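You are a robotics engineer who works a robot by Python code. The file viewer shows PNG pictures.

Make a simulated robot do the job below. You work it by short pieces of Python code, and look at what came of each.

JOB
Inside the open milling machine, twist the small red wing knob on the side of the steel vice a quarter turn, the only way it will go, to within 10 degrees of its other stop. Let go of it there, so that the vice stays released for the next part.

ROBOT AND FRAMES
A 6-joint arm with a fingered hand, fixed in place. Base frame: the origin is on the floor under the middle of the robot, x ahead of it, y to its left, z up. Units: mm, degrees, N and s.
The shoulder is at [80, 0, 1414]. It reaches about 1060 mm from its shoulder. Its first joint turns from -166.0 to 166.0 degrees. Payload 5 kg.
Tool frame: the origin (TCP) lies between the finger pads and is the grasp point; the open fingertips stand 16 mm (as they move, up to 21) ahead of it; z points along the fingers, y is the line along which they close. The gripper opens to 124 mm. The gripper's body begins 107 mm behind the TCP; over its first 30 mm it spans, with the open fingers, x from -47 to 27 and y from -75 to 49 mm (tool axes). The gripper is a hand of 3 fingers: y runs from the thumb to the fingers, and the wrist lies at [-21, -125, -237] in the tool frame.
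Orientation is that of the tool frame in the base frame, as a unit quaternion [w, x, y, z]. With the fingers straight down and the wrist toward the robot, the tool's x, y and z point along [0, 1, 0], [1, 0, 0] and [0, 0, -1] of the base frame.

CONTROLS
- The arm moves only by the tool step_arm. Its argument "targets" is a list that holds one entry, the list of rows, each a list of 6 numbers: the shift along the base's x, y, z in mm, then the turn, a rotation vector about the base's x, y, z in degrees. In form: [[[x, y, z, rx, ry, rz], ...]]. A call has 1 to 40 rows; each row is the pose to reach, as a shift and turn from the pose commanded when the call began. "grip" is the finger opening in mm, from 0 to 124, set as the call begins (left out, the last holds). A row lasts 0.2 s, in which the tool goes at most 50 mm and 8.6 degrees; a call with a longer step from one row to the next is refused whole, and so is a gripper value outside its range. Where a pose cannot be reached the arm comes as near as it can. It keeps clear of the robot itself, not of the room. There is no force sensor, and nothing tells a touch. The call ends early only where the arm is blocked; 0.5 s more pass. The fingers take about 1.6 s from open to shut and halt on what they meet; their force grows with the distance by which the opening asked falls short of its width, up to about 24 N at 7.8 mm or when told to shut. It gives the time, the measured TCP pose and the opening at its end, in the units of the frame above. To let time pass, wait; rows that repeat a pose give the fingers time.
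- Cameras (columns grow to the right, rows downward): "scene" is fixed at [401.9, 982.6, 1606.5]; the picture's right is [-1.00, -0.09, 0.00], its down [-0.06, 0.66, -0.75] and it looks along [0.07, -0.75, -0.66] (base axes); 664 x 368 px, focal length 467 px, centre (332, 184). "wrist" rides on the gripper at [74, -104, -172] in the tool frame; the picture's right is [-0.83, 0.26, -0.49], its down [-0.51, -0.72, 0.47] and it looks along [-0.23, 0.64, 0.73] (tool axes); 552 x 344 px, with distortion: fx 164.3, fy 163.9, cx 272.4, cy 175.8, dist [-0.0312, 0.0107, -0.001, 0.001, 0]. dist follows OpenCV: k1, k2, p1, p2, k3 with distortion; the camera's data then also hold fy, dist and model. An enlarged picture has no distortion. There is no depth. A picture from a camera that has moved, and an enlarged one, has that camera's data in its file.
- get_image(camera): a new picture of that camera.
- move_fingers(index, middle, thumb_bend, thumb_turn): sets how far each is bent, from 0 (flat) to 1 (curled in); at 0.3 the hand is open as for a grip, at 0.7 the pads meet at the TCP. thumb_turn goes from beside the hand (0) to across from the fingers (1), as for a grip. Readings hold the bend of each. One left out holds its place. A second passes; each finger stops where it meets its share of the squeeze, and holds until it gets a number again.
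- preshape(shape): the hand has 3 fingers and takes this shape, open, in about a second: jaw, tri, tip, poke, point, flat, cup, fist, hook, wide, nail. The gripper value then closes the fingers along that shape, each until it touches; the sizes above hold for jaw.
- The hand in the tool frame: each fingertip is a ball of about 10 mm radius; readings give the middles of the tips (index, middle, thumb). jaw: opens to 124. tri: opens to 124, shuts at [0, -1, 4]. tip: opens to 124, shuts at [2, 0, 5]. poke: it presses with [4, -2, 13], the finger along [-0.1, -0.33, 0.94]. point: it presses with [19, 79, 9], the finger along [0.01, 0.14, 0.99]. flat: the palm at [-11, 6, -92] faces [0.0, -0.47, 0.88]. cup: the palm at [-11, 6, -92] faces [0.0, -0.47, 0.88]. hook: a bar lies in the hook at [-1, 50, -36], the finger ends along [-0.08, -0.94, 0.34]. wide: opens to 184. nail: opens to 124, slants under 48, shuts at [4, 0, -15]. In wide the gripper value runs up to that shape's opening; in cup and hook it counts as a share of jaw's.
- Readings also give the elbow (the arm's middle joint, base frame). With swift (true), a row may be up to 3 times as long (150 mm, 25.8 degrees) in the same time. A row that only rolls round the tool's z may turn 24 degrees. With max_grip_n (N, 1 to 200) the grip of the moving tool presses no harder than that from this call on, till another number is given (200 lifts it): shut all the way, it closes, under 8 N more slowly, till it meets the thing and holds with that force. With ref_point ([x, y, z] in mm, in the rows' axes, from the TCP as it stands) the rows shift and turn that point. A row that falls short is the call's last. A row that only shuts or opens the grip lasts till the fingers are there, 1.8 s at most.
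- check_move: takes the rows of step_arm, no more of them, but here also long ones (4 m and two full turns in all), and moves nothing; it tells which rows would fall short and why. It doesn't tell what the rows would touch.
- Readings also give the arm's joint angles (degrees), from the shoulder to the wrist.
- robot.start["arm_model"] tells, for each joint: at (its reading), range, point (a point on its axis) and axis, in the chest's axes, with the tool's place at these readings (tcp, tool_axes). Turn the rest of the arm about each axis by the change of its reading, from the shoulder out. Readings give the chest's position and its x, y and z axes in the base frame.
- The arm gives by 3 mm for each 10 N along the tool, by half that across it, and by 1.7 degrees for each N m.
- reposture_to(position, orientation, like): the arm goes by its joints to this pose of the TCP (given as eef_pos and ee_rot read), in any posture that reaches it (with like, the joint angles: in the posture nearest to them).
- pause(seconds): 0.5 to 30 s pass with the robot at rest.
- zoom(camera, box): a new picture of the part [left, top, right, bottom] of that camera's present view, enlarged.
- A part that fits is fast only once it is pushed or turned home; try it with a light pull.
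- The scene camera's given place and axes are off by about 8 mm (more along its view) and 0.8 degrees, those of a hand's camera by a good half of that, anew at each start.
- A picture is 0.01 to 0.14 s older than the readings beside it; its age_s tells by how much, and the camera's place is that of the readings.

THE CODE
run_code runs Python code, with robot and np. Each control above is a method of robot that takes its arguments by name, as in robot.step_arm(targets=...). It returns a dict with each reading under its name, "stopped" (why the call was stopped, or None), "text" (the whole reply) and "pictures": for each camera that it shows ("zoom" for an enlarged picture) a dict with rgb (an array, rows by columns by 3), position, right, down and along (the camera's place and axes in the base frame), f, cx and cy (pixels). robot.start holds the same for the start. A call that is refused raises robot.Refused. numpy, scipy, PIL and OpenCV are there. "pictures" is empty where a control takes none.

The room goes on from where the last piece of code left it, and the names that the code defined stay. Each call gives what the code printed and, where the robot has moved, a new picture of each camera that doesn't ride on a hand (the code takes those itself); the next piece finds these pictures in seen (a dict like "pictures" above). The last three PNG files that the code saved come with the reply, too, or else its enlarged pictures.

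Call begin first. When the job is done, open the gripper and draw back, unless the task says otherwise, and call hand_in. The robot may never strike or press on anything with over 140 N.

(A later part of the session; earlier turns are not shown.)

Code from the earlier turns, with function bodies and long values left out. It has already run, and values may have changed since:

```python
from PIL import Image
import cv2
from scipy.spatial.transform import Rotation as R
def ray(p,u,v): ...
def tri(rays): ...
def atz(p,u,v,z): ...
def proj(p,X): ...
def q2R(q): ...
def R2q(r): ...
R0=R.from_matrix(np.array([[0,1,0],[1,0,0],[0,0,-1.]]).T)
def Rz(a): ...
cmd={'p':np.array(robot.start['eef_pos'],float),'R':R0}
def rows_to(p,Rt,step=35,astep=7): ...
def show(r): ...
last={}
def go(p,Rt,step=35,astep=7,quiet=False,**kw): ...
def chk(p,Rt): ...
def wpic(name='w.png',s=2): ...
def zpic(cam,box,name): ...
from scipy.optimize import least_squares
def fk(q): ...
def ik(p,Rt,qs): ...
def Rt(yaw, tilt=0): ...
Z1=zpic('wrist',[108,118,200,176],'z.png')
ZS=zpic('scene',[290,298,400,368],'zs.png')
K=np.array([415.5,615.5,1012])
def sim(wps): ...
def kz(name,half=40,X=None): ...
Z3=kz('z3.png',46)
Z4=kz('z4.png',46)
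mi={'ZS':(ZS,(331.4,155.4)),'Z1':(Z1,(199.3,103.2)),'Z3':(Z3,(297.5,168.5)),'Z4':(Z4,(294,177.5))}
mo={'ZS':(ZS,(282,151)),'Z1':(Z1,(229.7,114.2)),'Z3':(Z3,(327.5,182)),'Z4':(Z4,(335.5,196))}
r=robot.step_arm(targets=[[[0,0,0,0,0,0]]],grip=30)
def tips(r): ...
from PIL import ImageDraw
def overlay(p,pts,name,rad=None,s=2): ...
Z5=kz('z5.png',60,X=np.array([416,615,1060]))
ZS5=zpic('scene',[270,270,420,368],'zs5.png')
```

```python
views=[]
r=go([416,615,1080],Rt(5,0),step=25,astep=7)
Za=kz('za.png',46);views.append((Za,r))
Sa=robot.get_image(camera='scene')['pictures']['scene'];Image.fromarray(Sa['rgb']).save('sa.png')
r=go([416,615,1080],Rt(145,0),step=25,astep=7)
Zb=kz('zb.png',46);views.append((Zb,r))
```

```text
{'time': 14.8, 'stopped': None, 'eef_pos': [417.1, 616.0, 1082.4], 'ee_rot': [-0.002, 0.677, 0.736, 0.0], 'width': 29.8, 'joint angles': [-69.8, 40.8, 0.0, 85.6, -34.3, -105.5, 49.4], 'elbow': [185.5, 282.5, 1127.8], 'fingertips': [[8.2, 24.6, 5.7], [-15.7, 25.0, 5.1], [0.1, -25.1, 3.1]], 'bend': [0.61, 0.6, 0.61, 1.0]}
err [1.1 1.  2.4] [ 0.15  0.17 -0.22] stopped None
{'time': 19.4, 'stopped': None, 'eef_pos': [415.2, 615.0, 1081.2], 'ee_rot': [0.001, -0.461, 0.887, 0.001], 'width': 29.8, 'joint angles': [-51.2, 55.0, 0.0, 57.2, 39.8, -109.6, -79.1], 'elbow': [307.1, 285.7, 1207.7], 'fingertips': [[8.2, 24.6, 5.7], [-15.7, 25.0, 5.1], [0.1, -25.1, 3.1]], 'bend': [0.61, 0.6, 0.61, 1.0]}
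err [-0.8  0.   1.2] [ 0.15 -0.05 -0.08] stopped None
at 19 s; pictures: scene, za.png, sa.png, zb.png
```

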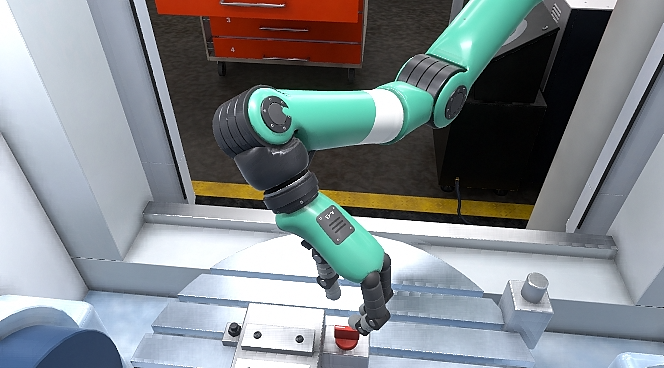

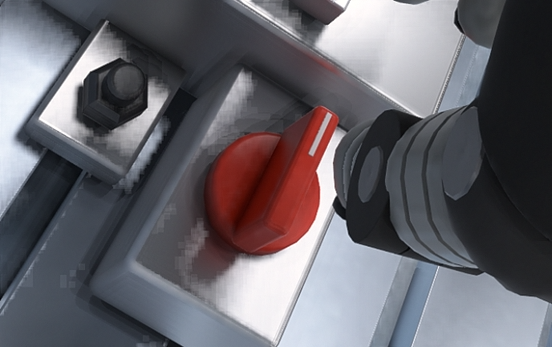

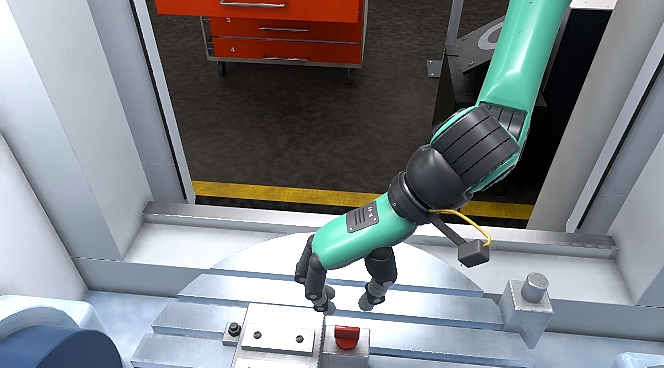

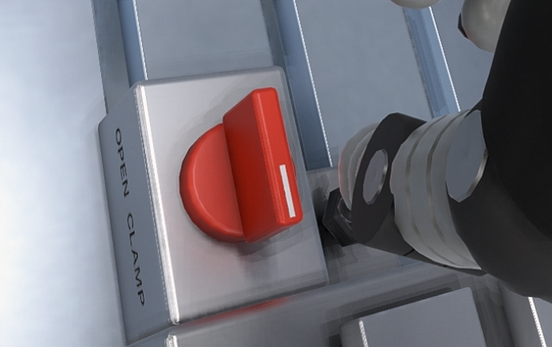

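```python
obs={'in':[(ZS,331.4,155.4),(Z1,199.3,103.2),(Z3,297.5,168.5),(Z4,294,177.5),(Za,311.3,154.3),(Zb,283,165)],
'out':[(ZS,282,151),(Z1,229.7,114.2),(Z3,327.5,182),(Z4,335.5,196),(Za,329.3,113.3),(Zb,292.5,217)],
'stud':[(Z1,234.2,107.5),(Z3,332,101),(Z4,320,86),(Za,127,80)],
}
def corr(p,c):
    M=np.stack([p['right'],p['down'],p['along']],1)
    M2=M@R.from_rotvec(np.radians(c[3:6])).as_matrix()
    q=dict(p);q['position']=p['position']+M@c[:3];q['right'],q['down'],q['along']=M2.T;return q
names=list(obs)
def res(x):
    out=[x[0:3]/3,x[3:6]/.35,x[6:9]/5,x[9:12]/.5]
    for i,n in enumerate(names):
        X=x[12+3*i:15+3*i]
        for p,u,v in obs[n]:
            pc=corr(p,x[6:12] if p is ZS else x[:6])
            o,d=ray(pc,u,v);D=np.linalg.norm(X-o)
            out.append(np.cross(X-o,d)/(0.4+D*0.0015))
    return np.concatenate(out)
x0=np.r_[np.zeros(12),np.concatenate([tri([ray(*o) for o in obs[n]])[0] for n in names])]
s=least_squares(res,x0);print(s.x[:6],s.x[6:12],s.x[12:].reshape(-1,3),s.cost)
print(np.sqrt(np.diag(np.linalg.inv(s.jac.T@s.jac))))
CW=s.x[:6];CS=s.x[6:12]
zt=s.x[14]
for p,pts in ((ZS,[(276.5,151),(410.5,163)]),(Z4,[(337.5,196),(227,145)]),(Zb,[(293.5,220),(265,88)]),(Za,[(330,111),(274,229)])):
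    pc=corr(p,CS if p is ZS else CW);a,b=[atz(pc,*uv,zt) for uv in pts];print(a,b,(a+b)/2,np.linalg.norm(a-b),np.degrees(np.arctan2(*(a-b)[[1,0]])))
overlay(corr(Zb,CW),tips(views[1][1]),'zb.png',10)
```

```text
[ 7.99  0.23 -2.6   0.33 -0.8   0.22] [-0.02 -2.74  0.84  0.35 -0.01 -0.01] [[ 417.84  611.06 1019.61]
 [ 431.13  611.27 1019.45]
 [ 420.47  658.5  1003.72]] 166.964457829749
[1.26 1.51 2.38 0.29 0.2  0.18 3.88 4.02 4.91 0.33 0.34 0.49 0.49 0.55
 2.58 0.5  0.55 2.59 0.67 0.81 2.92]
[ 432.66  611.44 1019.61] [ 396.35  611.76 1019.61] [ 414.51  611.6  1019.61] 36.31258143348348 -0.5104914548933875
[ 432.28  613.21 1019.61] [ 397.12  612.02 1019.61] [ 414.7   612.61 1019.61] 35.1747419306306 1.936426949073013
[ 430.62  611.9  1019.61] [ 395.09  611.57 1019.61] [ 412.86  611.74 1019.61] 35.53262204404499 0.5344251938666802
[ 433.36  610.95 1019.61] [ 397.42  611.17 1019.61] [ 415.39  611.06 1019.61] 35.93395750712713 -0.34238219767832667
at 19 s; pictures: zb.png
```

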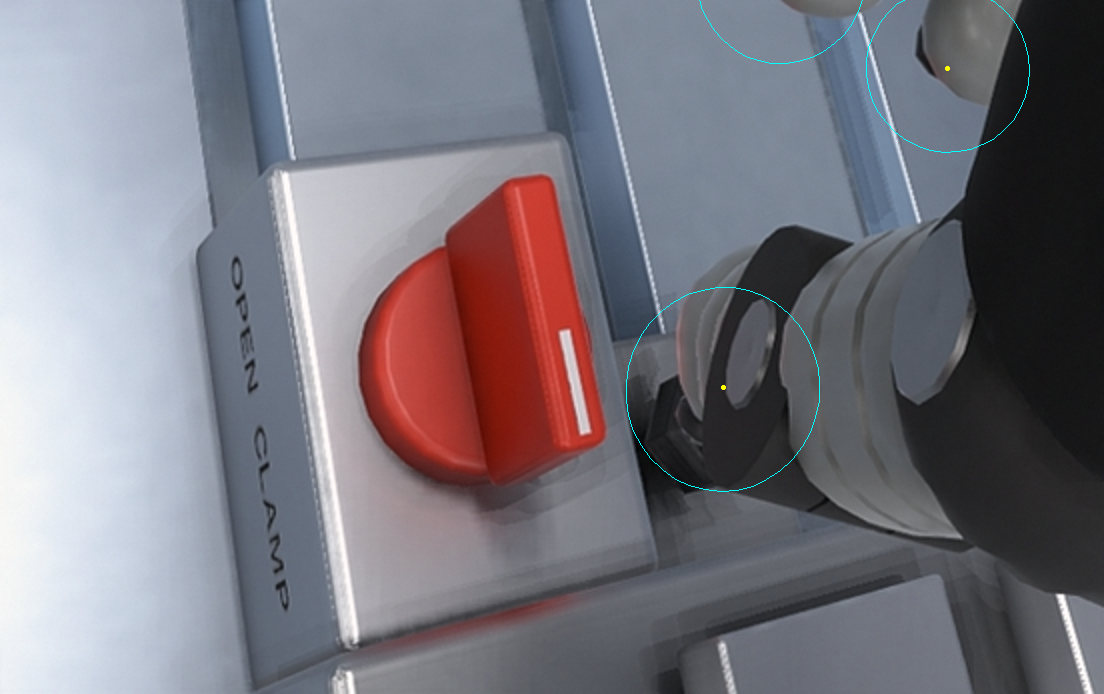

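```python
obs['stud']=[(Z4,320,86),(Za,127,80)]
obs['c1']=[(ZS,232,143),(Z3,313,292),(Z4,305,315),(Zb,174,321)]
obs['c2']=[(ZS,463,163),(Z1,77,146),(Z3,156,228),(Z4,110,223),(Zb,139,86)]
names=list(obs)
x0=np.r_[np.zeros(12),np.concatenate([tri([ray(*o) for o in obs[n]])[0] for n in names])]
s=least_squares(res,x0,loss='soft_l1');print(s.x[:6],s.x[6:12],'\n',s.x[12:].reshape(-1,3),s.cost)
print(np.linalg.norm(res(s.x)[12:].reshape(-1,3),axis=1))
print(np.sqrt(np.diag(np.linalg.inv(s.jac.T@s.jac))))
CW=s.x[:6];CS=s.x[6:12]
zt=s.x[14]
for p,pts in ((ZS,[(276.5,151),(410.5,163)]),(Z4,[(337.5,196),(227,145)]),(Zb,[(293.5,220),(265,88)]),(Za,[(330,111),(274,229)])):
    pc=corr(p,CS if p is ZS else CW);a,b=[atz(pc,*uv,zt) for uv in pts];print(a,b,(a+b)/2,np.linalg.norm(a-b),np.degrees(np.arctan2(*(a-b)[[1,0]])))
overlay(corr(Z5,CW),[[408.32,636.7,1095.17],[432.92,638.8,1094.66],[416.01,592.1,1096.5]],'z5.png',10)
```

```text
[-3.09  3.03 -0.95 -0.3  -0.25 -0.43] [-0.21  0.52  0.22 -0.03 -0.04 -0.02] 
 [[ 418.03  610.42 1003.03]
 [ 431.72  610.64 1002.97]
 [ 427.77  661.64  956.68]
 [ 448.14  586.68  966.95]
 [ 381.08  586.61  966.89]] 3.6352911864297095
[0.05 0.25 0.52 0.48 0.27 0.63 0.24 0.39 0.35 0.43 0.37 0.25 0.13 0.13
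 0.18 0.24 0.19 0.24 0.36 0.55 0.89 0.16 0.28]
[1.47 1.99 2.66 0.37 0.24 0.23 3.91 4.07 4.84 0.32 0.33 0.48 0.51 0.58
 2.6  0.52 0.57 2.61 1.11 0.89 4.22 0.71 0.88 2.74 0.67 0.84 2.81]
[ 433.3   610.42 1003.03] [ 396.25  610.72 1003.03] [ 414.77  610.57 1003.03] 37.05881016954771 -0.4637200253124383
[ 432.66  611.   1003.03] [ 396.1   609.59 1003.03] [ 414.38  610.29 1003.03] 36.58478496545013 2.209154406194934
[ 432.38  610.58 1003.03] [ 395.62  610.03 1003.03] [ 414.    610.31 1003.03] 36.76066803875015 0.8619956368354525
[ 432.2   611.04 1003.03] [ 394.98  611.26 1003.03] [ 413.59  611.15 1003.03] 37.22490596460551 -0.34912270517974
at 19 s; pictures: z5.png
```

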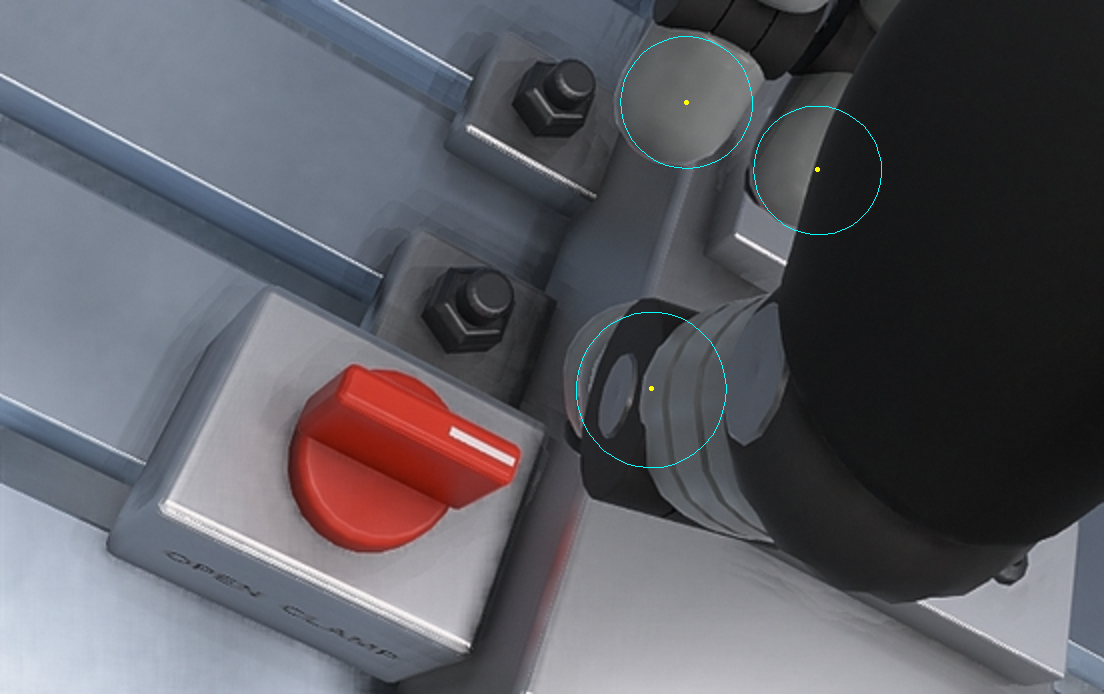

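```python
KC=np.array([414.2,610.6,992.5])
def Rg(yaw,lean,tilt=0): return Rz(yaw)*R.from_euler('x',lean,degrees=True)*R.from_euler('y',-tilt,degrees=True)*R0
GP=np.array([-3.7,0,4.5])
def Pg(RR,dz=0,c=None): return (KC if c is None else c)+[0,0,dz]-RR.apply(GP)
for lean,tilt in ((0,0),(-4,0),(-6,0),(-8,0),(-10,0),(-6,-5),(0,-8)):
    print('lean',lean,'tilt',tilt)
    for yaws in ((90,45,0,-5),(135,165,180,186)):
        q=np.array([-54,35,0,84,20,-87,-30.])
        for yaw in yaws:
            RR=Rg(yaw,lean,tilt);q,e=ik(Pg(RR),RR,q);print('  ',yaw,np.round(q),round(e,1))
```

```text
lean 0 tilt 0
   90 [-54.  33.   0.  86.  21. -88. -31.] 0.0
   45 [-63.  30.   0.  93. -11. -87.  15.] 0.0
   0 [ -71.   37.    0.   79.  -35. -100.   59.] 0.0
   -5 [ -71.   39.    0.   77.  -37. -102.   64.] 0.0
   135 [ -51.   46.    0.   62.   38. -101.  -74.] 0.0
   165 [ -52.   61.    0.   33.   35. -107. -106.] 0.0
   180 [ -54.   72.    0.   12.   30. -104. -124.] 8.7
   186 [ -55.   72.    0.   12.   28. -106. -129.] 15.2
lean -4 tilt 0
   90 [-55.  32.   0.  89.  17. -87. -32.] 0.0
   45 [-65.  30.   0.  91. -15. -87.  15.] 0.0
   0 [ -71.   39.    0.   75.  -37. -102.   58.] 0.0
   -5 [ -71.   41.    0.   72.  -38. -104.   63.] 0.0
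   135 [ -51.   44.    0.   67.   37. -100.  -75.] 0.0
   165 [ -52.   56.    0.   43.   37. -108. -105.] 0.0
   180 [ -53.   68.    0.   19.   32. -106. -125.] 0.0
   186 [ -54.   72.    0.   12.   30. -105. -131.] 6.0
lean -6 tilt 0
   90 [-56.  31.   0.  90.  15. -87. -32.] 0.0
   45 [-66.  31.   0.  91. -17. -88.  14.] 0.0
   0 [ -71.   41.    0.   73.  -38. -102.   57.] 0.0
   -5 [ -72.   42.    0.   70.  -39. -104.   62.] 0.0
   135 [-51.  42.   0.  70.  37. -99. -76.] 0.0
   165 [ -52.   54.    0.   47.   38. -108. -106.] 0.0
   180 [ -53.   64.    0.   28.   34. -109. -123.] 0.0
   186 [ -53.   71.    0.   12.   31. -104. -133.] 1.6
lean -8 tilt 0
   90 [-57.  31.   0.  91.  14. -86. -32.] 0.0
   45 [-66.  31.   0.  90. -19. -88.  14.] 0.0
   0 [ -72.   42.    0.   71.  -38. -103.   57.] 0.0
   -5 [ -72.   43.    0.   67.  -39. -105.   62.] 0.0
   135 [-51.  41.   0.  72.  36. -99. -76.] 0.0
   165 [ -51.   53.    0.   50.   39. -108. -106.] 0.0
   180 [ -52.   61.    0.   34.   35. -110. -123.] 0.0
   186 [ -53.   66.    0.   23.   33. -108. -131.] 0.0
lean -10 tilt 0
   90 [-58.  30.   0.  92.  12. -85. -33.] 0.0
   45 [-67.  31.   0.  89. -21. -88.  13.] 0.0
   0 [ -72.   43.    0.   68.  -39. -103.   56.] 0.0
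   -5 [ -72.   45.    0.   65.  -40. -105.   61.] 0.0
   135 [-51.  40.   0.  74.  36. -98. -77.] 0.0
   165 [ -51.   51.    0.   53.   40. -108. -106.] 0.0
   180 [ -52.   59.    0.   38.   37. -111. -122.] 0.0
   186 [ -52.   63.    0.   29.   35. -110. -130.] 0.0
lean -6 tilt -5
   90 [-57.  34.   0.  86.  12. -90. -31.] 0.0
   45 [-65.  34.   0.  87. -15. -92.  14.] 0.0
   0 [ -70.   42.    0.   71.  -33. -104.   57.] 0.0
   -5 [ -70.   44.    0.   69.  -34. -106.   62.] 0.0
   135 [ -53.   43.    0.   70.   31. -100.  -74.] 0.0
   165 [ -53.   52.    0.   52.   34. -109. -104.] 0.0
   180 [ -54.   59.    0.   40.   31. -111. -120.] 0.0
   186 [ -54.   61.    0.   34.   29. -111. -126.] 0.0
lean 0 tilt -8
   90 [-56.  38.   0.  80.  16. -93. -30.] 0.0
   45 [-62.  35.   0.  86.  -8. -93.  15.] 0.0
   0 [ -68.   40.    0.   77.  -27. -103.   58.] 0.0
   -5 [ -68.   41.    0.   75.  -29. -105.   63.] 0.0
   135 [ -54.   48.    0.   62.   29. -103.  -73.] 0.0
   165 [ -55.   57.    0.   43.   29. -109. -103.] 0.0
   180 [ -56.   63.    0.   31.   25. -109. -119.] 0.0
   186 [ -57.   67.    0.   24.   23. -109. -125.] 0.0
at 19 s; pictures: none, as the robot has not moved
```

```python
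LEAN=-8
RR=Rg(90.3,LEAN)
go(Pg(RR,70),RR,step=25,astep=7)
r=go(Pg(RR,28),RR,step=12)
print(tips(r))
Z6=kz('z6.png',46,X=KC+[0,0,15])
overlay(corr(Z6,CW),tips(r),'z6.png',10)
ZS6=zpic('scene',[290,298,400,368],'zs6.png')
overlay(corr(ZS6,CS),tips(r),'zs6.png',10)
```

```text
{'time': 21.4, 'stopped': None, 'eef_pos': [410.7, 611.1, 1067.6], 'ee_rot': [0.07, -0.002, 0.998, 0.001], 'width': 29.8, 'joint angles': [-56.7, 35.1, 0.0, 94.0, 13.9, -93.5, -30.9], 'elbow': [228.1, 223.8, 1097.4], 'fingertips': [[8.2, 24.6, 5.7], [-15.7, 25.0, 5.1], [0.1, -25.1, 3.1]], 'bend': [0.61, 0.6, 0.61, 1.0]}
err [0.79 0.52 1.16] [ 0.1  -0.02 -0.06] stopped None
{'time': 22.6, 'stopped': None, 'eef_pos': [410.1, 610.6, 1024.0], 'ee_rot': [0.069, -0.004, 0.998, 0.001], 'width': 29.8, 'joint angles': [-56.7, 32.0, 0.0, 91.9, 14.0, -88.6, -32.2], 'elbow': [217.7, 211.9, 1083.2], 'fingertips': [[8.2, 24.6, 5.7], [-15.7, 25.0, 5.1], [0.1, -25.1, 3.1]], 'bend': [0.61, 0.6, 0.61, 1.0]}
err [ 0.19  0.02 -0.44] [0.08 0.09 0.17] stopped None
[[ 402.56  635.15 1017.26]
 [ 426.15  635.74 1021.15]
 [ 410.63  585.51 1020.88]]
at 23 s; pictures: scene, z6.png, zs6.png
```

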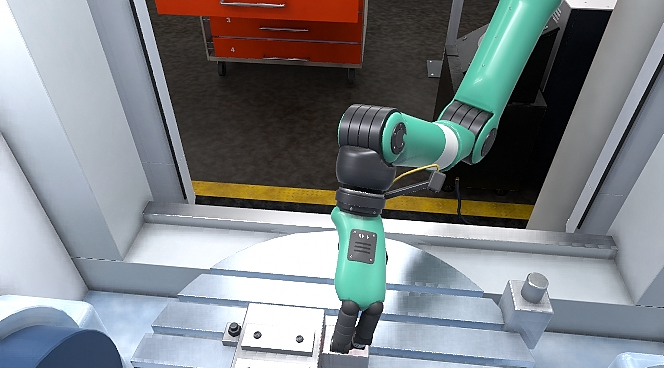

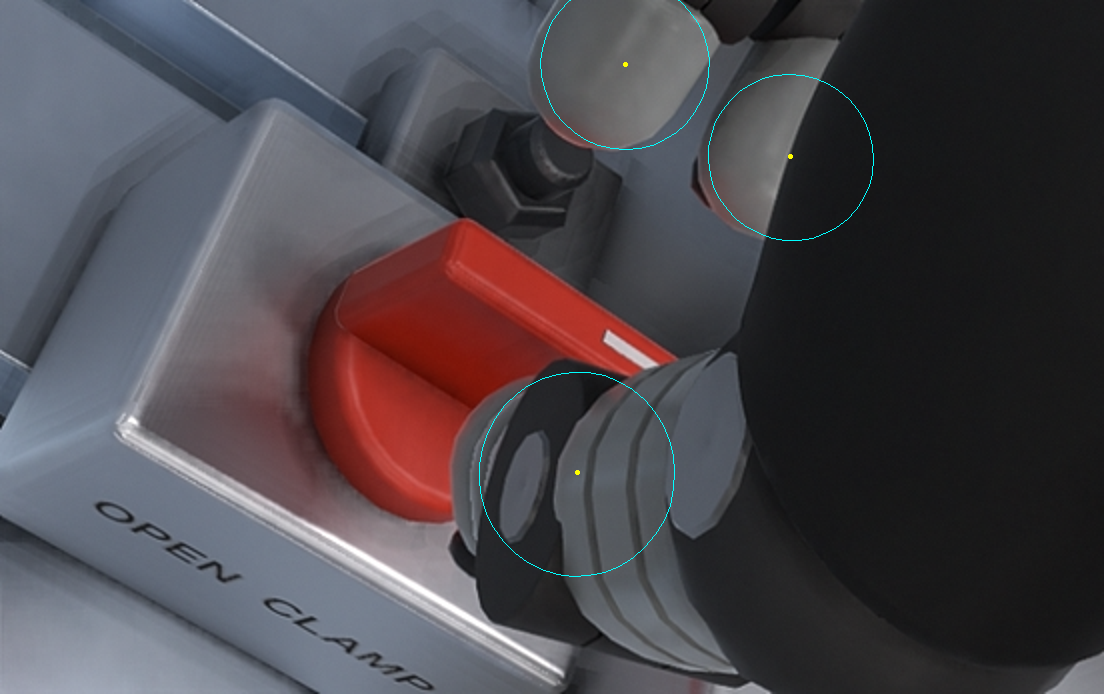

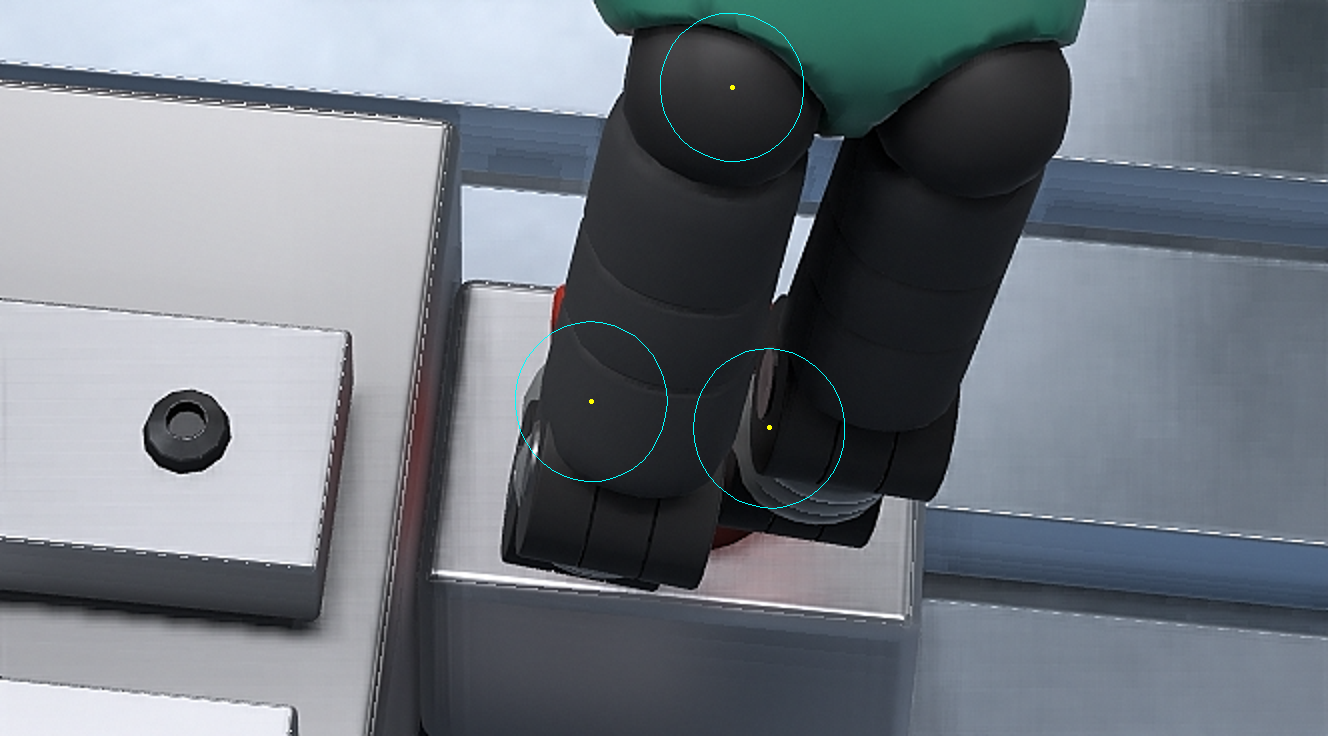

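```python
r=go(Pg(RR,1.5),RR,step=8)
Z7=kz('z7.png',40,X=KC)
r=robot.step_arm(targets=[[[0,0,0,0,0,0]]],grip=0,max_grip_n=10);show(r);last['r']=r
print(tips(r))
Z8=kz('z8.png',40,X=KC)
overlay(corr(Z8,CW),tips(r),'z8.png',10)
```

```text
{'time': 23.9, 'stopped': None, 'eef_pos': [410.9, 612.5, 999.6], 'ee_rot': [0.07, -0.004, 0.998, 0.001], 'width': 29.8, 'joint angles': [-56.8, 30.7, 0.0, 90.0, 14.0, -85.3, -33.0], 'elbow': [214.5, 208.7, 1075.1], 'fingertips': [[8.2, 24.6, 5.7], [-15.7, 25.0, 5.1], [0.1, -25.1, 3.1]], 'bend': [0.61, 0.6, 0.61, 1.0]}
err [0.99 1.92 1.66] [ 0.08 -0.02  0.17] stopped None
{'time': 25.4, 'stopped': None, 'eef_pos': [410.1, 611.4, 1000.5], 'ee_rot': [0.07, -0.004, 0.998, 0.001], 'width': 4.1, 'joint angles': [-56.8, 30.7, 0.0, 89.9, 14.0, -85.2, -33.0], 'elbow': [214.5, 208.7, 1075.1], 'fingertips': [[7.7, 10.0, 5.1], [-14.9, 8.7, 5.4], [-0.7, -17.2, 4.0]], 'bend': [0.7, 0.7, 0.67, 1.0]}
[[403.11 621.35 994.39]
 [425.54 620.23 997.25]
 [411.49 594.22 996.61]]
at 25 s; pictures: scene, z7.png, z8.png
```

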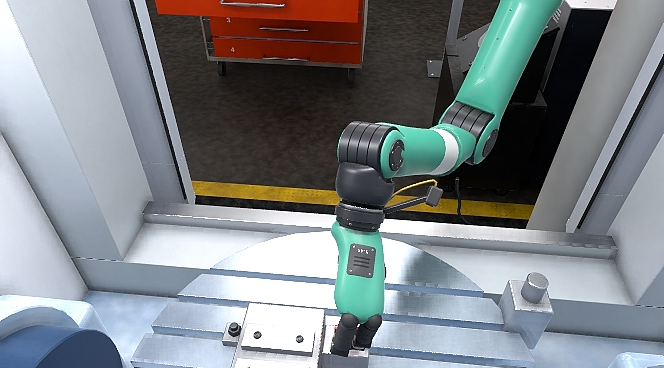

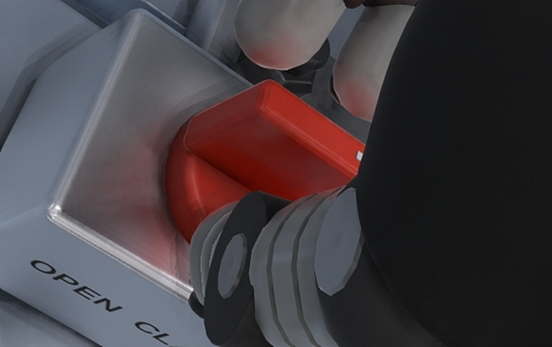

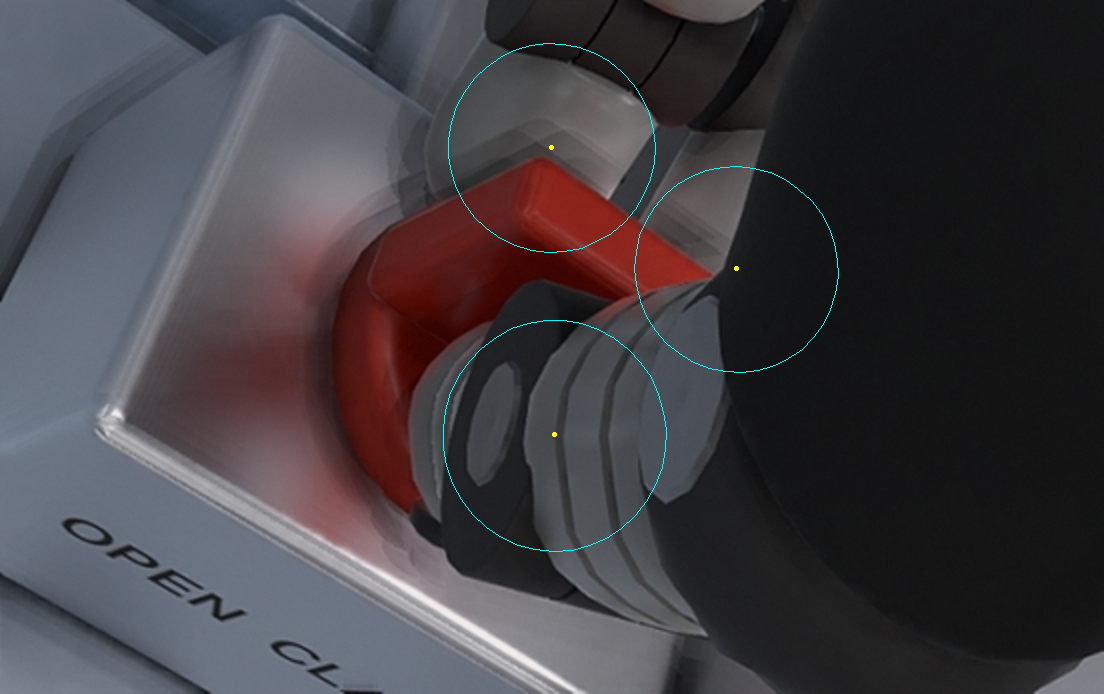

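```python
for p,uv in ((Z7,(264,91)),(Z8,(267,91.5)),(Z6,(229,122))):
    print(atz(corr(p,CW),*uv,1003.3))
AXP=np.array([414.1,609.9,0])
def turn(da,step=2.5,**kw):
    n=int(np.ceil(abs(da)/step));rows=[]
    for i in range(n):
        a=da*(i+1)/n
        p=AXP+Rz(a).apply(cmd['p']-AXP)
        rows.append(list(map(float,np.r_[p-cmd['p'],0,0,a])))
    r=robot.step_arm(targets=[rows],**kw)
    cmd['p']=p;cmd['R']=Rz(da)*cmd['R'];last['r']=r
    show(r);print('err',np.array(r['eef_pos'])-cmd['p'],(q2R(r['ee_rot'])*cmd['R'].inv()).as_rotvec(degrees=True));print(tips(r))
    return r
def topview(p,c,name,z=1003.3,half=45,sc=8):
    pc=corr(p,c);n=2*half*sc
    xs=414.2+(np.arange(n)-n/2)/sc;ys=610.6-(np.arange(n)-n/2)/sc
    X,Y=np.meshgrid(xs,ys);P=np.stack([X.ravel(),Y.ravel(),np.full(n*n,z)],1)-pc['position']
    w_=P@pc['along'];u=pc['f']*(P@pc['right'])/w_+pc['cx'];v=pc['f']*(P@pc['down'])/w_+pc['cy']
    im=cv2.remap(np.ascontiguousarray(p['rgb']),u.reshape(n,n).astype('f4'),v.reshape(n,n).astype('f4'),cv2.INTER_CUBIC)
    cv2.drawMarker(im,(n//2,n//2),(0,255,255),cv2.MARKER_CROSS,20,1)
    if name: Image.fromarray(im).save(name)
    return im
r=turn(10)
Z9=kz('z9.png',40,X=KC)
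Image.fromarray(np.hstack([topview(Z8,CW,None,half=35),topview(Z9,CW,None,half=35)])).save('t.png')
```

```text
[ 397.08  610.28 1003.3 ]
[ 397.81  610.53 1003.3 ]
[ 397.21  610.63 1003.3 ]
{'time': 26.6, 'stopped': None, 'eef_pos': [410.2, 612.1, 1000.5], 'ee_rot': [0.069, -0.091, 0.993, 0.008], 'width': 1.9, 'joint angles': [-55.0, 32.0, 0.0, 87.6, 20.7, -87.1, -43.1], 'elbow': [225.7, 207.2, 1084.3], 'fingertips': [[8.9, 9.1, 6.6], [-15.8, 9.4, 4.1], [1.0, -15.3, 4.4]], 'bend': [0.69, 0.7, 0.68, 1.0]}
err [0.34 2.26 2.56] [0.18 0.07 0.19]
[[400.77 619.64 992.76]
 [424.43 624.3  998.66]
 [412.61 597.   995.95]]
at 27 s; pictures: scene, z9.png, t.png
```

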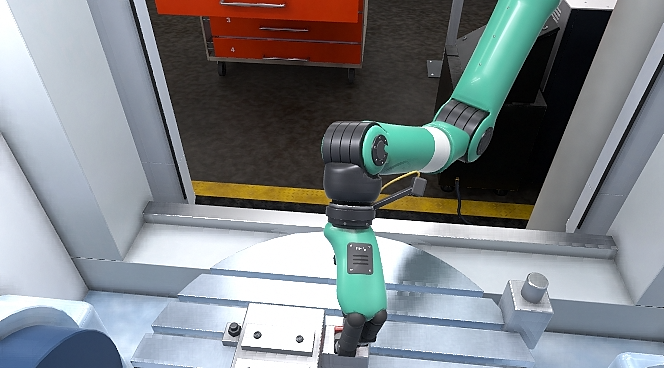

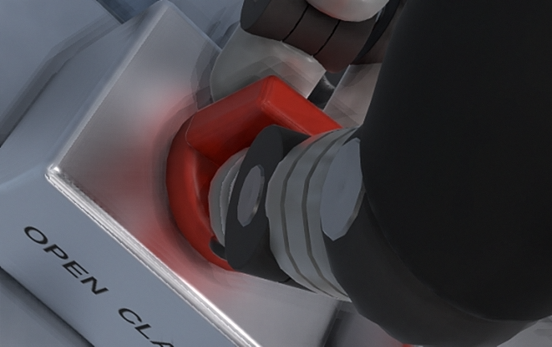

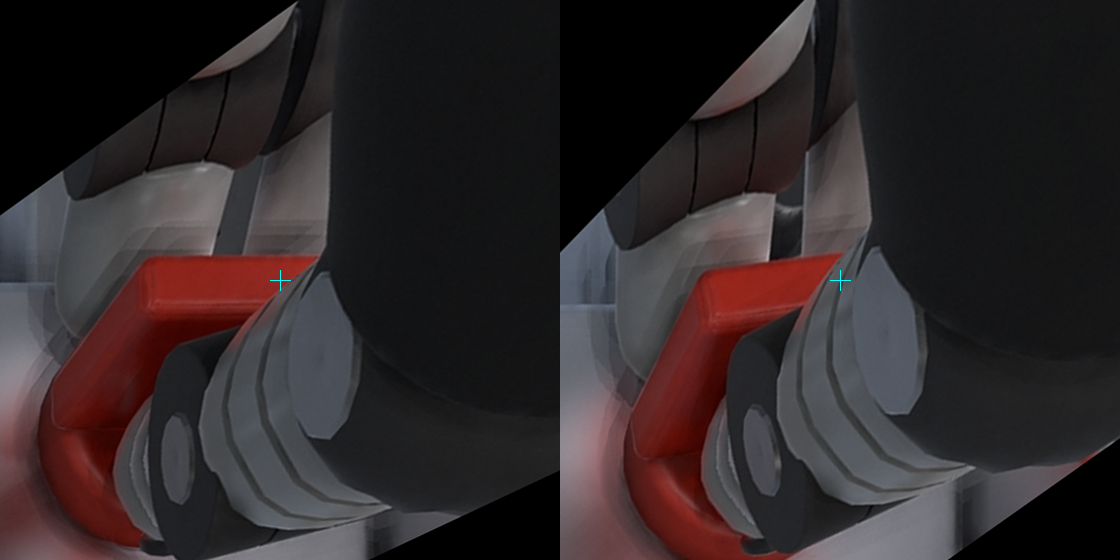

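```python
r=turn(15,grip=0,max_grip_n=16)
Z10=kz('z9.png',40,X=KC)
r=turn(20)
Z11=kz('z10.png',40,X=KC)
ZS11=zpic('scene',[290,298,400,368],'zs.png')
Image.fromarray(np.hstack([topview(Z10,CW,None,half=35),topview(Z11,CW,None,half=35)])).save('t.png')
```

```text
{'time': 28.0, 'stopped': None, 'eef_pos': [409.3, 611.2, 1001.2], 'ee_rot': [0.071, -0.215, 0.974, 0.019], 'width': 0.5, 'joint angles': [-52.9, 34.9, 0.0, 82.5, 28.9, -91.1, -57.4], 'elbow': [242.8, 215.1, 1095.6], 'fingertips': [[8.7, 8.5, 5.7], [-15.6, 9.3, 5.5], [-0.4, -14.2, 4.7]], 'bend': [0.7, 0.7, 0.68, 1.0]}
err [-0.72  2.46  3.26] [ 0.51 -0.22 -0.38]
[[398.65 615.67 994.34]
 [420.1  626.49 998.1 ]
 [416.25 598.81 996.52]]
{'time': 29.8, 'stopped': None, 'eef_pos': [408.9, 609.4, 1000.5], 'ee_rot': [0.064, -0.383, 0.921, 0.029], 'width': 0.0, 'joint angles': [-51.2, 40.6, 0.0, 72.0, 36.6, -98.1, -76.5], 'elbow': [267.9, 234.0, 1124.5], 'fingertips': [[7.2, 7.8, 5.8], [-14.9, 8.7, 5.0], [-0.4, -14.2, 4.7]], 'bend': [0.69, 0.7, 0.68, 1.0]}
err [-1.76  1.98  2.56] [ 0.22  0.14 -0.12]
[[398.89 610.44 993.78]
 [413.61 626.5  997.68]
 [419.7  600.15 995.84]]
at 30 s; pictures: scene, z10.png, zs.png, t.png
```

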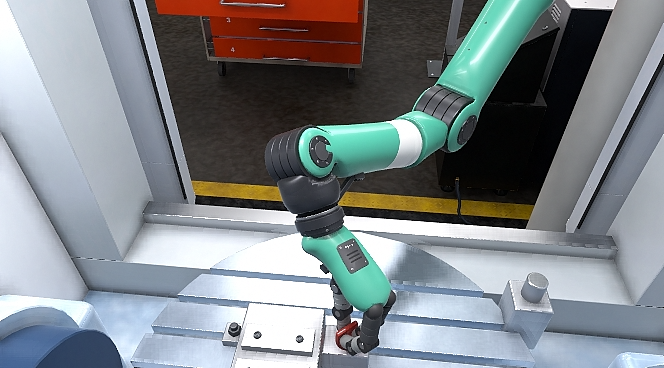

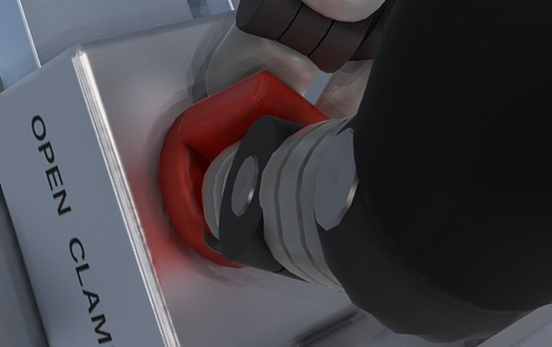

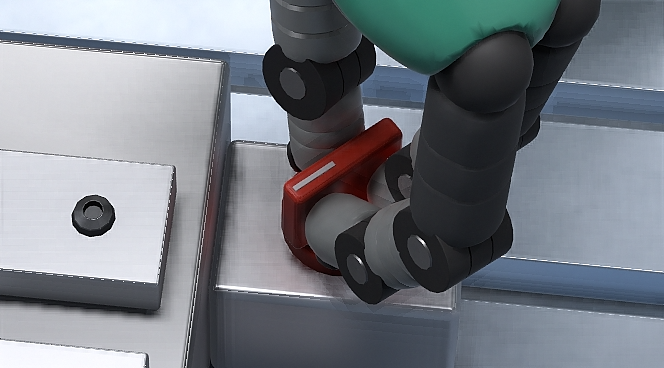

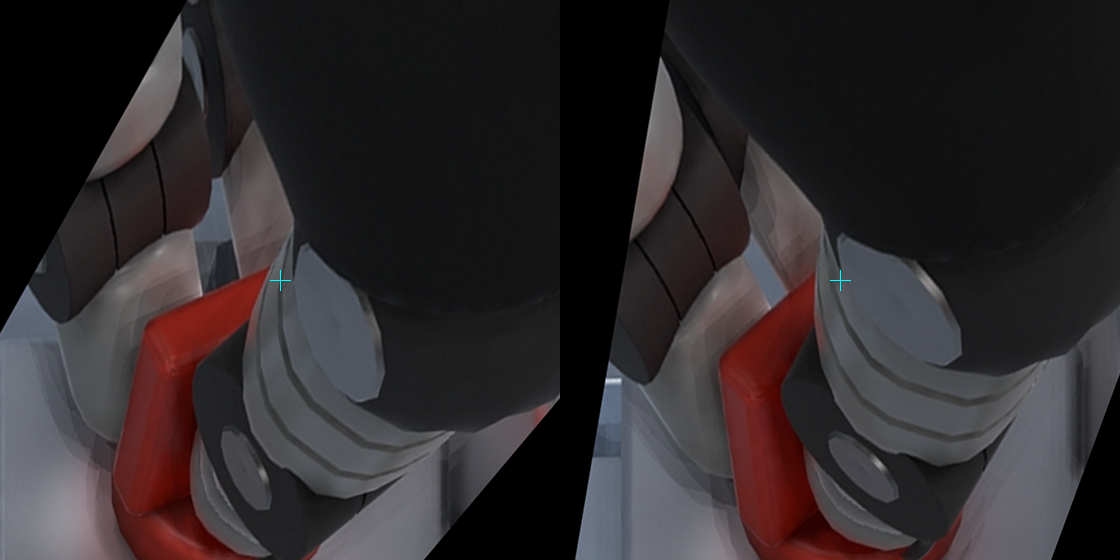

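```python
r=turn(33)
Z12=kz('z10.png',46,X=KC)
ZS12=zpic('scene',[290,298,400,368],'zs.png')
Image.fromarray(np.hstack([topview(ZS12,CS,None,half=35),topview(Z12,CW,None,half=35)])).save('t.png')
```

```text
{'time': 32.9, 'stopped': None, 'eef_pos': [410.7, 604.6, 999.9], 'ee_rot': [0.052, -0.629, 0.774, 0.047], 'width': 1.0, 'joint angles': [-51.4, 53.8, 0.0, 46.8, 38.7, -108.5, -109.2], 'elbow': [304.1, 280.7, 1201.1], 'fingertips': [[7.7, 8.6, 6.3], [-15.9, 8.1, 4.3], [-0.4, -14.2, 4.7]], 'bend': [0.69, 0.7, 0.68, 1.0]}
err [-1.87 -1.34  1.96] [ 0.11  0.41 -0.07]
[[400.85 599.76 992.65]
 [406.09 622.26 997.92]
 [424.78 602.74 995.2 ]]
at 33 s; pictures: scene, z10.png, zs.png, t.png
```

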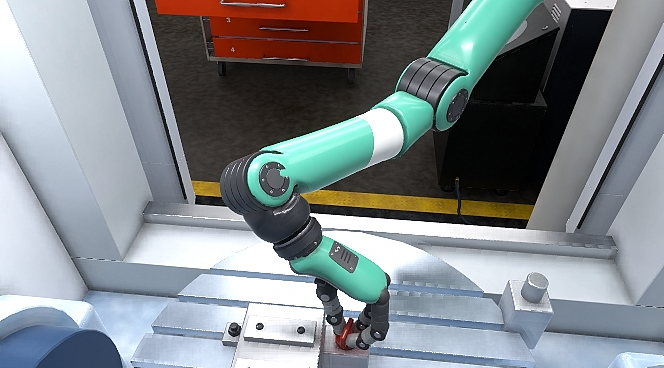

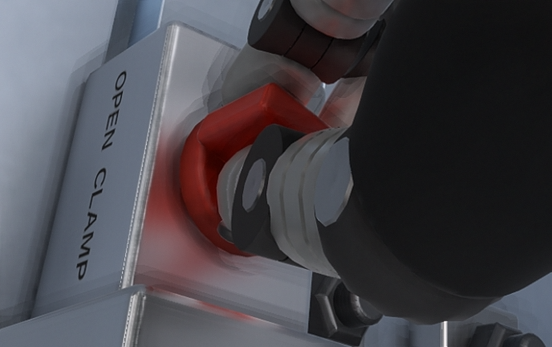

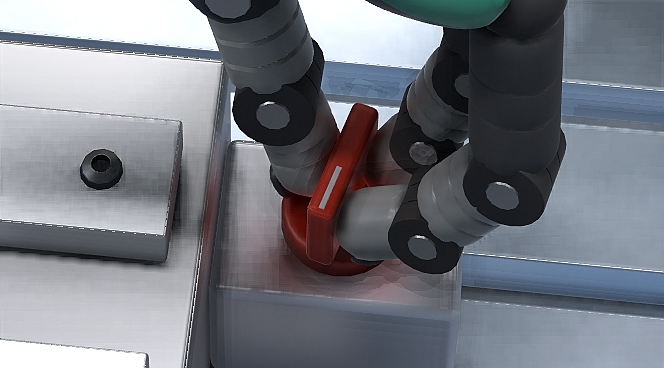

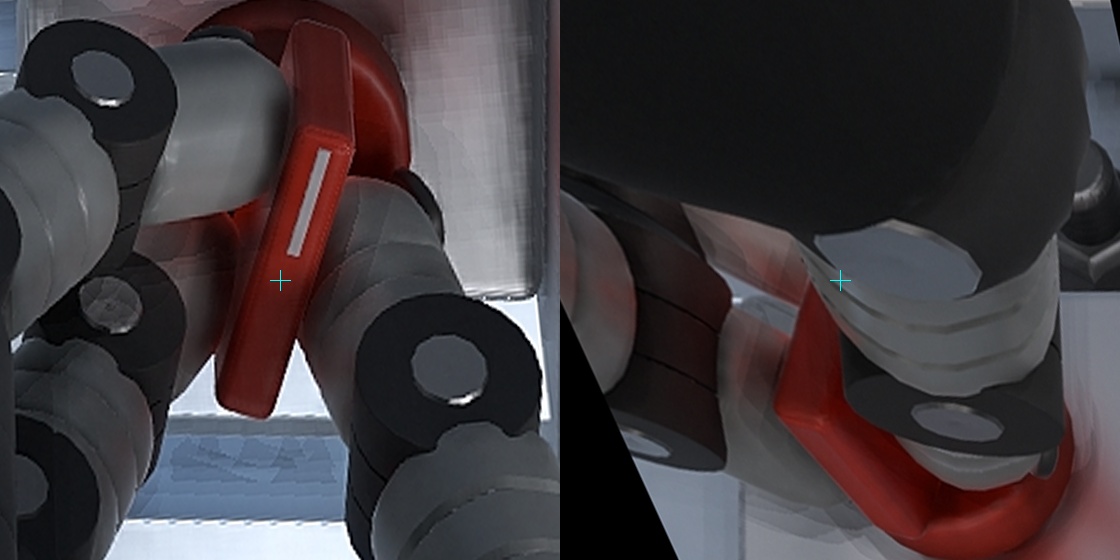

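```python
def markang(p,c):
    im=topview(p,c,None,half=25,sc=10).astype(int)
    red=((im[...,0]>im[...,1]*1.6)&(im[...,0]>70)).astype('u1')
    wh=((im.min(2)>105)&(im.max(2)-im.min(2)<50)).astype('u1')
    n,lab,st,cen=cv2.connectedComponentsWithStats(wh)
    for i in range(1,n):
        if 900<st[i,4]<4000:
            m=(lab==i).astype('u1');ring=cv2.dilate(m,np.ones((11,11),'u1'))-cv2.dilate(m,np.ones((7,7),'u1'))
            if red[ring>0].mean()>.7:
                ys,xs=np.nonzero(m);P=np.c_[xs,-ys].astype(float);ev,V=np.linalg.eigh(np.cov(P.T));d=V[:,1]
                c0=P.mean(0)-[250,-250]
                if d@c0<0:d=-d
                return round(float(np.degrees(np.arctan2(d[1],d[0]))),1)
print('start',markang(ZS,CS),'45',markang(ZS11,CS),'78',markang(ZS12,CS))
r=turn(12,step=2)
ZS13=zpic('scene',[290,298,400,368],'zs.png')
print(markang(ZS13,CS))
```

```text
start -0.7 45 41.1 78 72.8
{'time': 34.4, 'stopped': None, 'eef_pos': [411.7, 604.9, 1001.1], 'ee_rot': [-0.047, 0.707, -0.704, -0.052], 'width': 1.4, 'joint angles': [-52.3, 60.4, 0.0, 33.6, 35.5, -109.9, -122.8], 'elbow': [310.6, 300.2, 1243.3], 'fingertips': [[7.7, 8.6, 6.3], [-15.9, 8.1, 4.3], [-0.1, -13.8, 2.7]], 'bend': [0.69, 0.7, 0.68, 1.0]}
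err [-1.72 -0.81  3.16] [ 0.03  0.39 -0.03]
[[403.08 598.11 993.84]
 [403.51 621.21 999.12]
 [425.48 605.44 998.35]]
85.1
at 34 s; pictures: scene, zs.png
```

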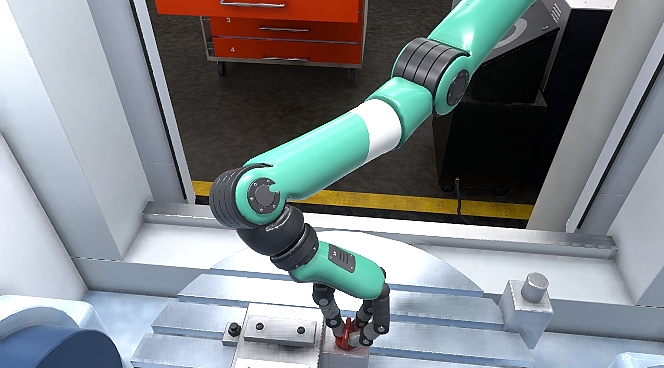

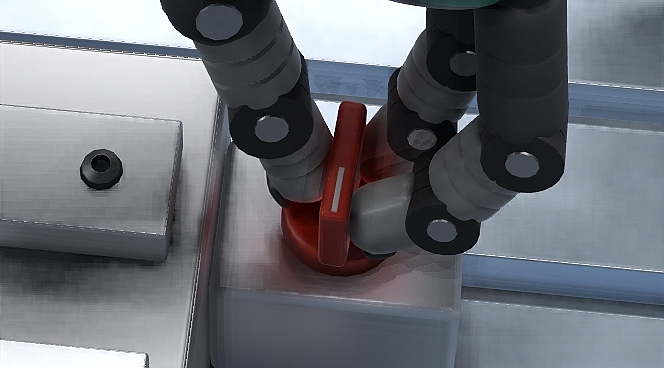

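```python
r=turn(5,step=1)
ZS14=zpic('scene',[290,298,400,368],'zs.png')
print(markang(ZS14,CS))
```

```text
{'time': 35.9, 'stopped': None, 'eef_pos': [412.2, 605.0, 1001.2], 'ee_rot': [-0.045, 0.737, -0.672, -0.052], 'width': 1.1, 'joint angles': [-52.8, 64.9, 0.0, 24.5, 33.3, -108.7, -129.7], 'elbow': [313.1, 312.0, 1272.3], 'fingertips': [[7.7, 8.6, 6.3], [-15.9, 8.1, 4.3], [-0.1, -13.8, 2.7]], 'bend': [0.69, 0.7, 0.68, 1.0]}
err [-1.59 -0.67  3.26] [-0.13  0.19 -0.  ]
[[404.24 597.47 993.93]
 [402.62 620.52 999.15]
 [425.89 606.74 998.49]]
89.4
at 36 s; pictures: scene, zs.png
```

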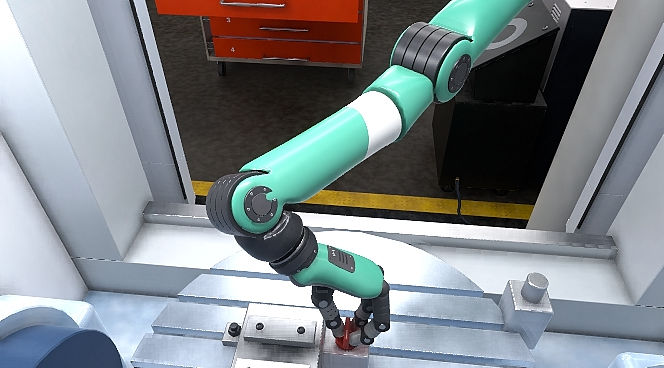

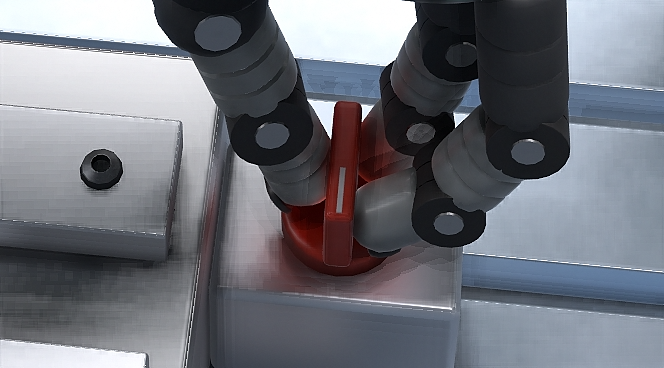

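```python
r=robot.step_arm(targets=[[[0,0,0,0,0,0]]],grip=22);show(r);last['r']=r;print(tips(r))
ZS15=zpic('scene',[290,298,400,368],'zs.png')
print(markang(ZS15,CS))
sim([(cmd['p']+[0,0,35],cmd['R']),([415,590,1085],Rg(130,-4))])
print(robot.check_move(targets=[rows_to(cmd['p']+[0,0,35],cmd['R'],8)])['text'])
```

```text
{'time': 37.1, 'stopped': None, 'eef_pos': [413.5, 606.5, 998.5], 'ee_rot': [-0.048, 0.738, -0.671, -0.051], 'width': 23.3, 'joint angles': [-52.9, 65.0, 0.0, 24.4, 33.0, -108.3, -129.9], 'elbow': [313.1, 312.0, 1272.3], 'fingertips': [[8.6, 22.0, 4.7], [-16.4, 19.8, 3.5], [-0.2, -21.8, 3.1]], 'bend': [0.62, 0.63, 0.63, 1.0]}
[[392.36 596.59 992.59]
 [392.21 621.28 997.28]
 [435.15 609.19 995.51]]
90.0
[ 414.  606. 1007.] [ -53.   64.    0.   28.   34. -111. -128.] 0.0 elb [ 316.  311. 1269.] wr [ 539.  605. 1245.]
[ 414.  606. 1015.] [ -53.   64.    0.   30.   34. -112. -127.] 0.0 elb [ 316.  311. 1267.] wr [ 539.  605. 1253.]
[ 414.  606. 1024.] [ -53.   64.    0.   32.   34. -113. -126.] 0.0 elb [ 316.  310. 1267.] wr [ 539.  605. 1262.]
[ 414.  606. 1033.] [ -53.   64.    0.   33.   35. -115. -125.] 0.0 elb [ 316.  310. 1267.] wr [ 539.  605. 1271.]
[ 414.  602. 1046.] [ -51.   57.    0.   48.   39. -115. -108.] 0.0 elb [ 311.  289. 1223.] wr [ 538.  575. 1283.]
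[ 414.  598. 1059.] [ -51.   52.    0.   60.   41. -113.  -93.] 0.0 elb [ 305.  272. 1192.] wr [ 530.  546. 1296.]
[ 415.  594. 1072.] [ -50.   49.    0.   70.   41. -111.  -78.] 0.0 elb [ 297.  258. 1169.] wr [ 517.  520. 1310.]
[ 415.  590. 1085.] [ -50.   45.    0.   79.   38. -108.  -64.] 0.0 elb [ 288.  247. 1151.] wr [ 499.  497. 1323.]
every row is in reach
fingertips at the last pose, as now bent (base frame): [[391.0, 597.0, 1028.0], [392.0, 621.0, 1032.0], [435.0, 609.0, 1031.0]]
at 37 s; pictures: scene, zs.png
```

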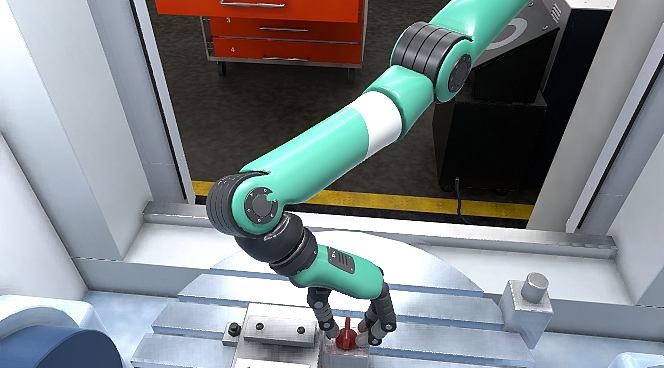

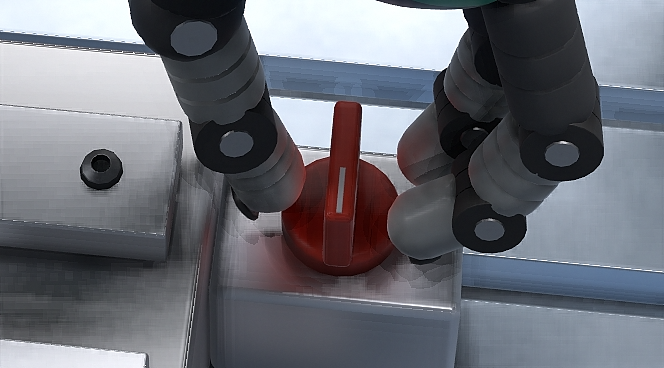

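```python
r=go(cmd['p']+[0,0,32],Rg(184,-7),step=8)
print(tips(r))
wp=[([414,600,1055],Rg(155,-2,4)),([415,570,1100],Rg(100,0,8))]
sim(wp)
```

```text
{'time': 38.3, 'stopped': None, 'eef_pos': [413.7, 607.4, 1030.1], 'ee_rot': [-0.042, 0.728, -0.683, -0.044], 'width': 23.5, 'joint angles': [-52.9, 64.5, 0.0, 30.2, 34.1, -112.6, -125.0], 'elbow': [315.5, 312.8, 1272.7], 'fingertips': [[8.5, 20.8, 4.3], [-16.4, 19.8, 3.5], [-0.8, -22.1, 3.4]], 'bend': [0.63, 0.63, 0.63, 1.0]}
err [-0.09  1.73  0.16] [-0.02 -0.06 -0.35] stopped None
[[ 393.45  598.18 1024.78]
 [ 392.88  622.81 1028.6 ]
 [ 435.68  610.01 1026.85]]
[ 414.  604. 1036.] [ -52.   62.    0.   38.   37. -114. -116.] 0.0 elb [ 316.  302. 1251.] wr [ 543.  594. 1272.]
[ 414.  603. 1042.] [ -51.   59.    0.   43.   40. -114. -107.] 0.0 elb [ 316.  293. 1235.] wr [ 546.  580. 1276.]
[ 414.  601. 1049.] [ -50.   57.    0.   48.   42. -113.  -99.] 0.0 elb [ 315.  285. 1221.] wr [ 548.  566. 1280.]
[ 414.  600. 1055.] [ -50.   55.    0.   53.   44. -112.  -90.] 0.0 elb [ 314.  276. 1207.] wr [ 548.  552. 1284.]
[ 414.  592. 1066.] [ -48.   49.    0.   67.   45. -109.  -76.] 0.0 elb [ 304.  251. 1169.] wr [ 537.  512. 1292.]
[ 414.  585. 1078.] [ -47.   43.    0.   79.   44. -106.  -62.] 0.0 elb [ 292.  230. 1139.] wr [ 518.  475. 1300.]
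[ 415.  578. 1089.] [ -47.   39.    0.   89.   41. -102.  -49.] 0.0 elb [ 278.  213. 1115.] wr [ 493.  444. 1309.]
[ 415.  570. 1100.] [-48.  35.   0.  98.  35. -99. -36.] 0.0 elb [ 263.  200. 1097.] wr [ 463.  419. 1318.]
at 38 s; pictures: scene
```

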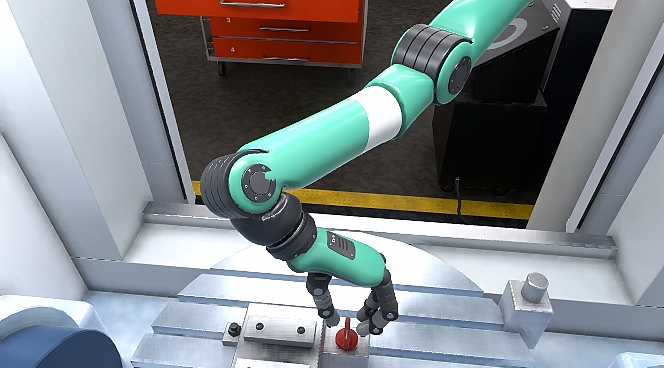

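```python
for P,RR in wp:
    r=go(P,RR,step=20,astep=5,quiet=True)
    assert r['stopped'] is None
r=go([470,450,1170],Rt(85,25),step=25,astep=5,grip=124,quiet=True);assert r['stopped'] is None
Z16=kz('z16.png',46,X=KC)
sim([([600,130,1200],Rt(65,32))])
```

```text
err [-0.6  1.6  0.8] [-0.14  0.05 -0.17] stopped None
err [0.3 1.7 0.2] [0.05 0.1  0.12] stopped None
err [-0.9  0.8  1.1] [-0.01  0.23  0.24] stopped None
[ 502.  370. 1178.] [-21.  23.   0. 124.  51. -97. -29.] 0.0 elb [ 266.   69. 1047.] wr [ 485.  151. 1333.]
[ 535.  290. 1185.] [ -9.  22.   0. 126.  57. -99. -30.] 0.0 elb [ 270.   31. 1044.] wr [ 497.   69. 1334.]
[ 568.  210. 1192.] [   1.   23.    0.  125.   62. -100.  -31.] 0.0 elb [ 277.   -5. 1046.] wr [ 509.  -11. 1335.]
[ 600.  130. 1200.] [  11.   25.    0.  121.   67. -100.  -34.] 0.0 elb [ 286.  -42. 1054.] wr [ 521.  -89. 1335.]
at 45 s; pictures: scene, z16.png
```

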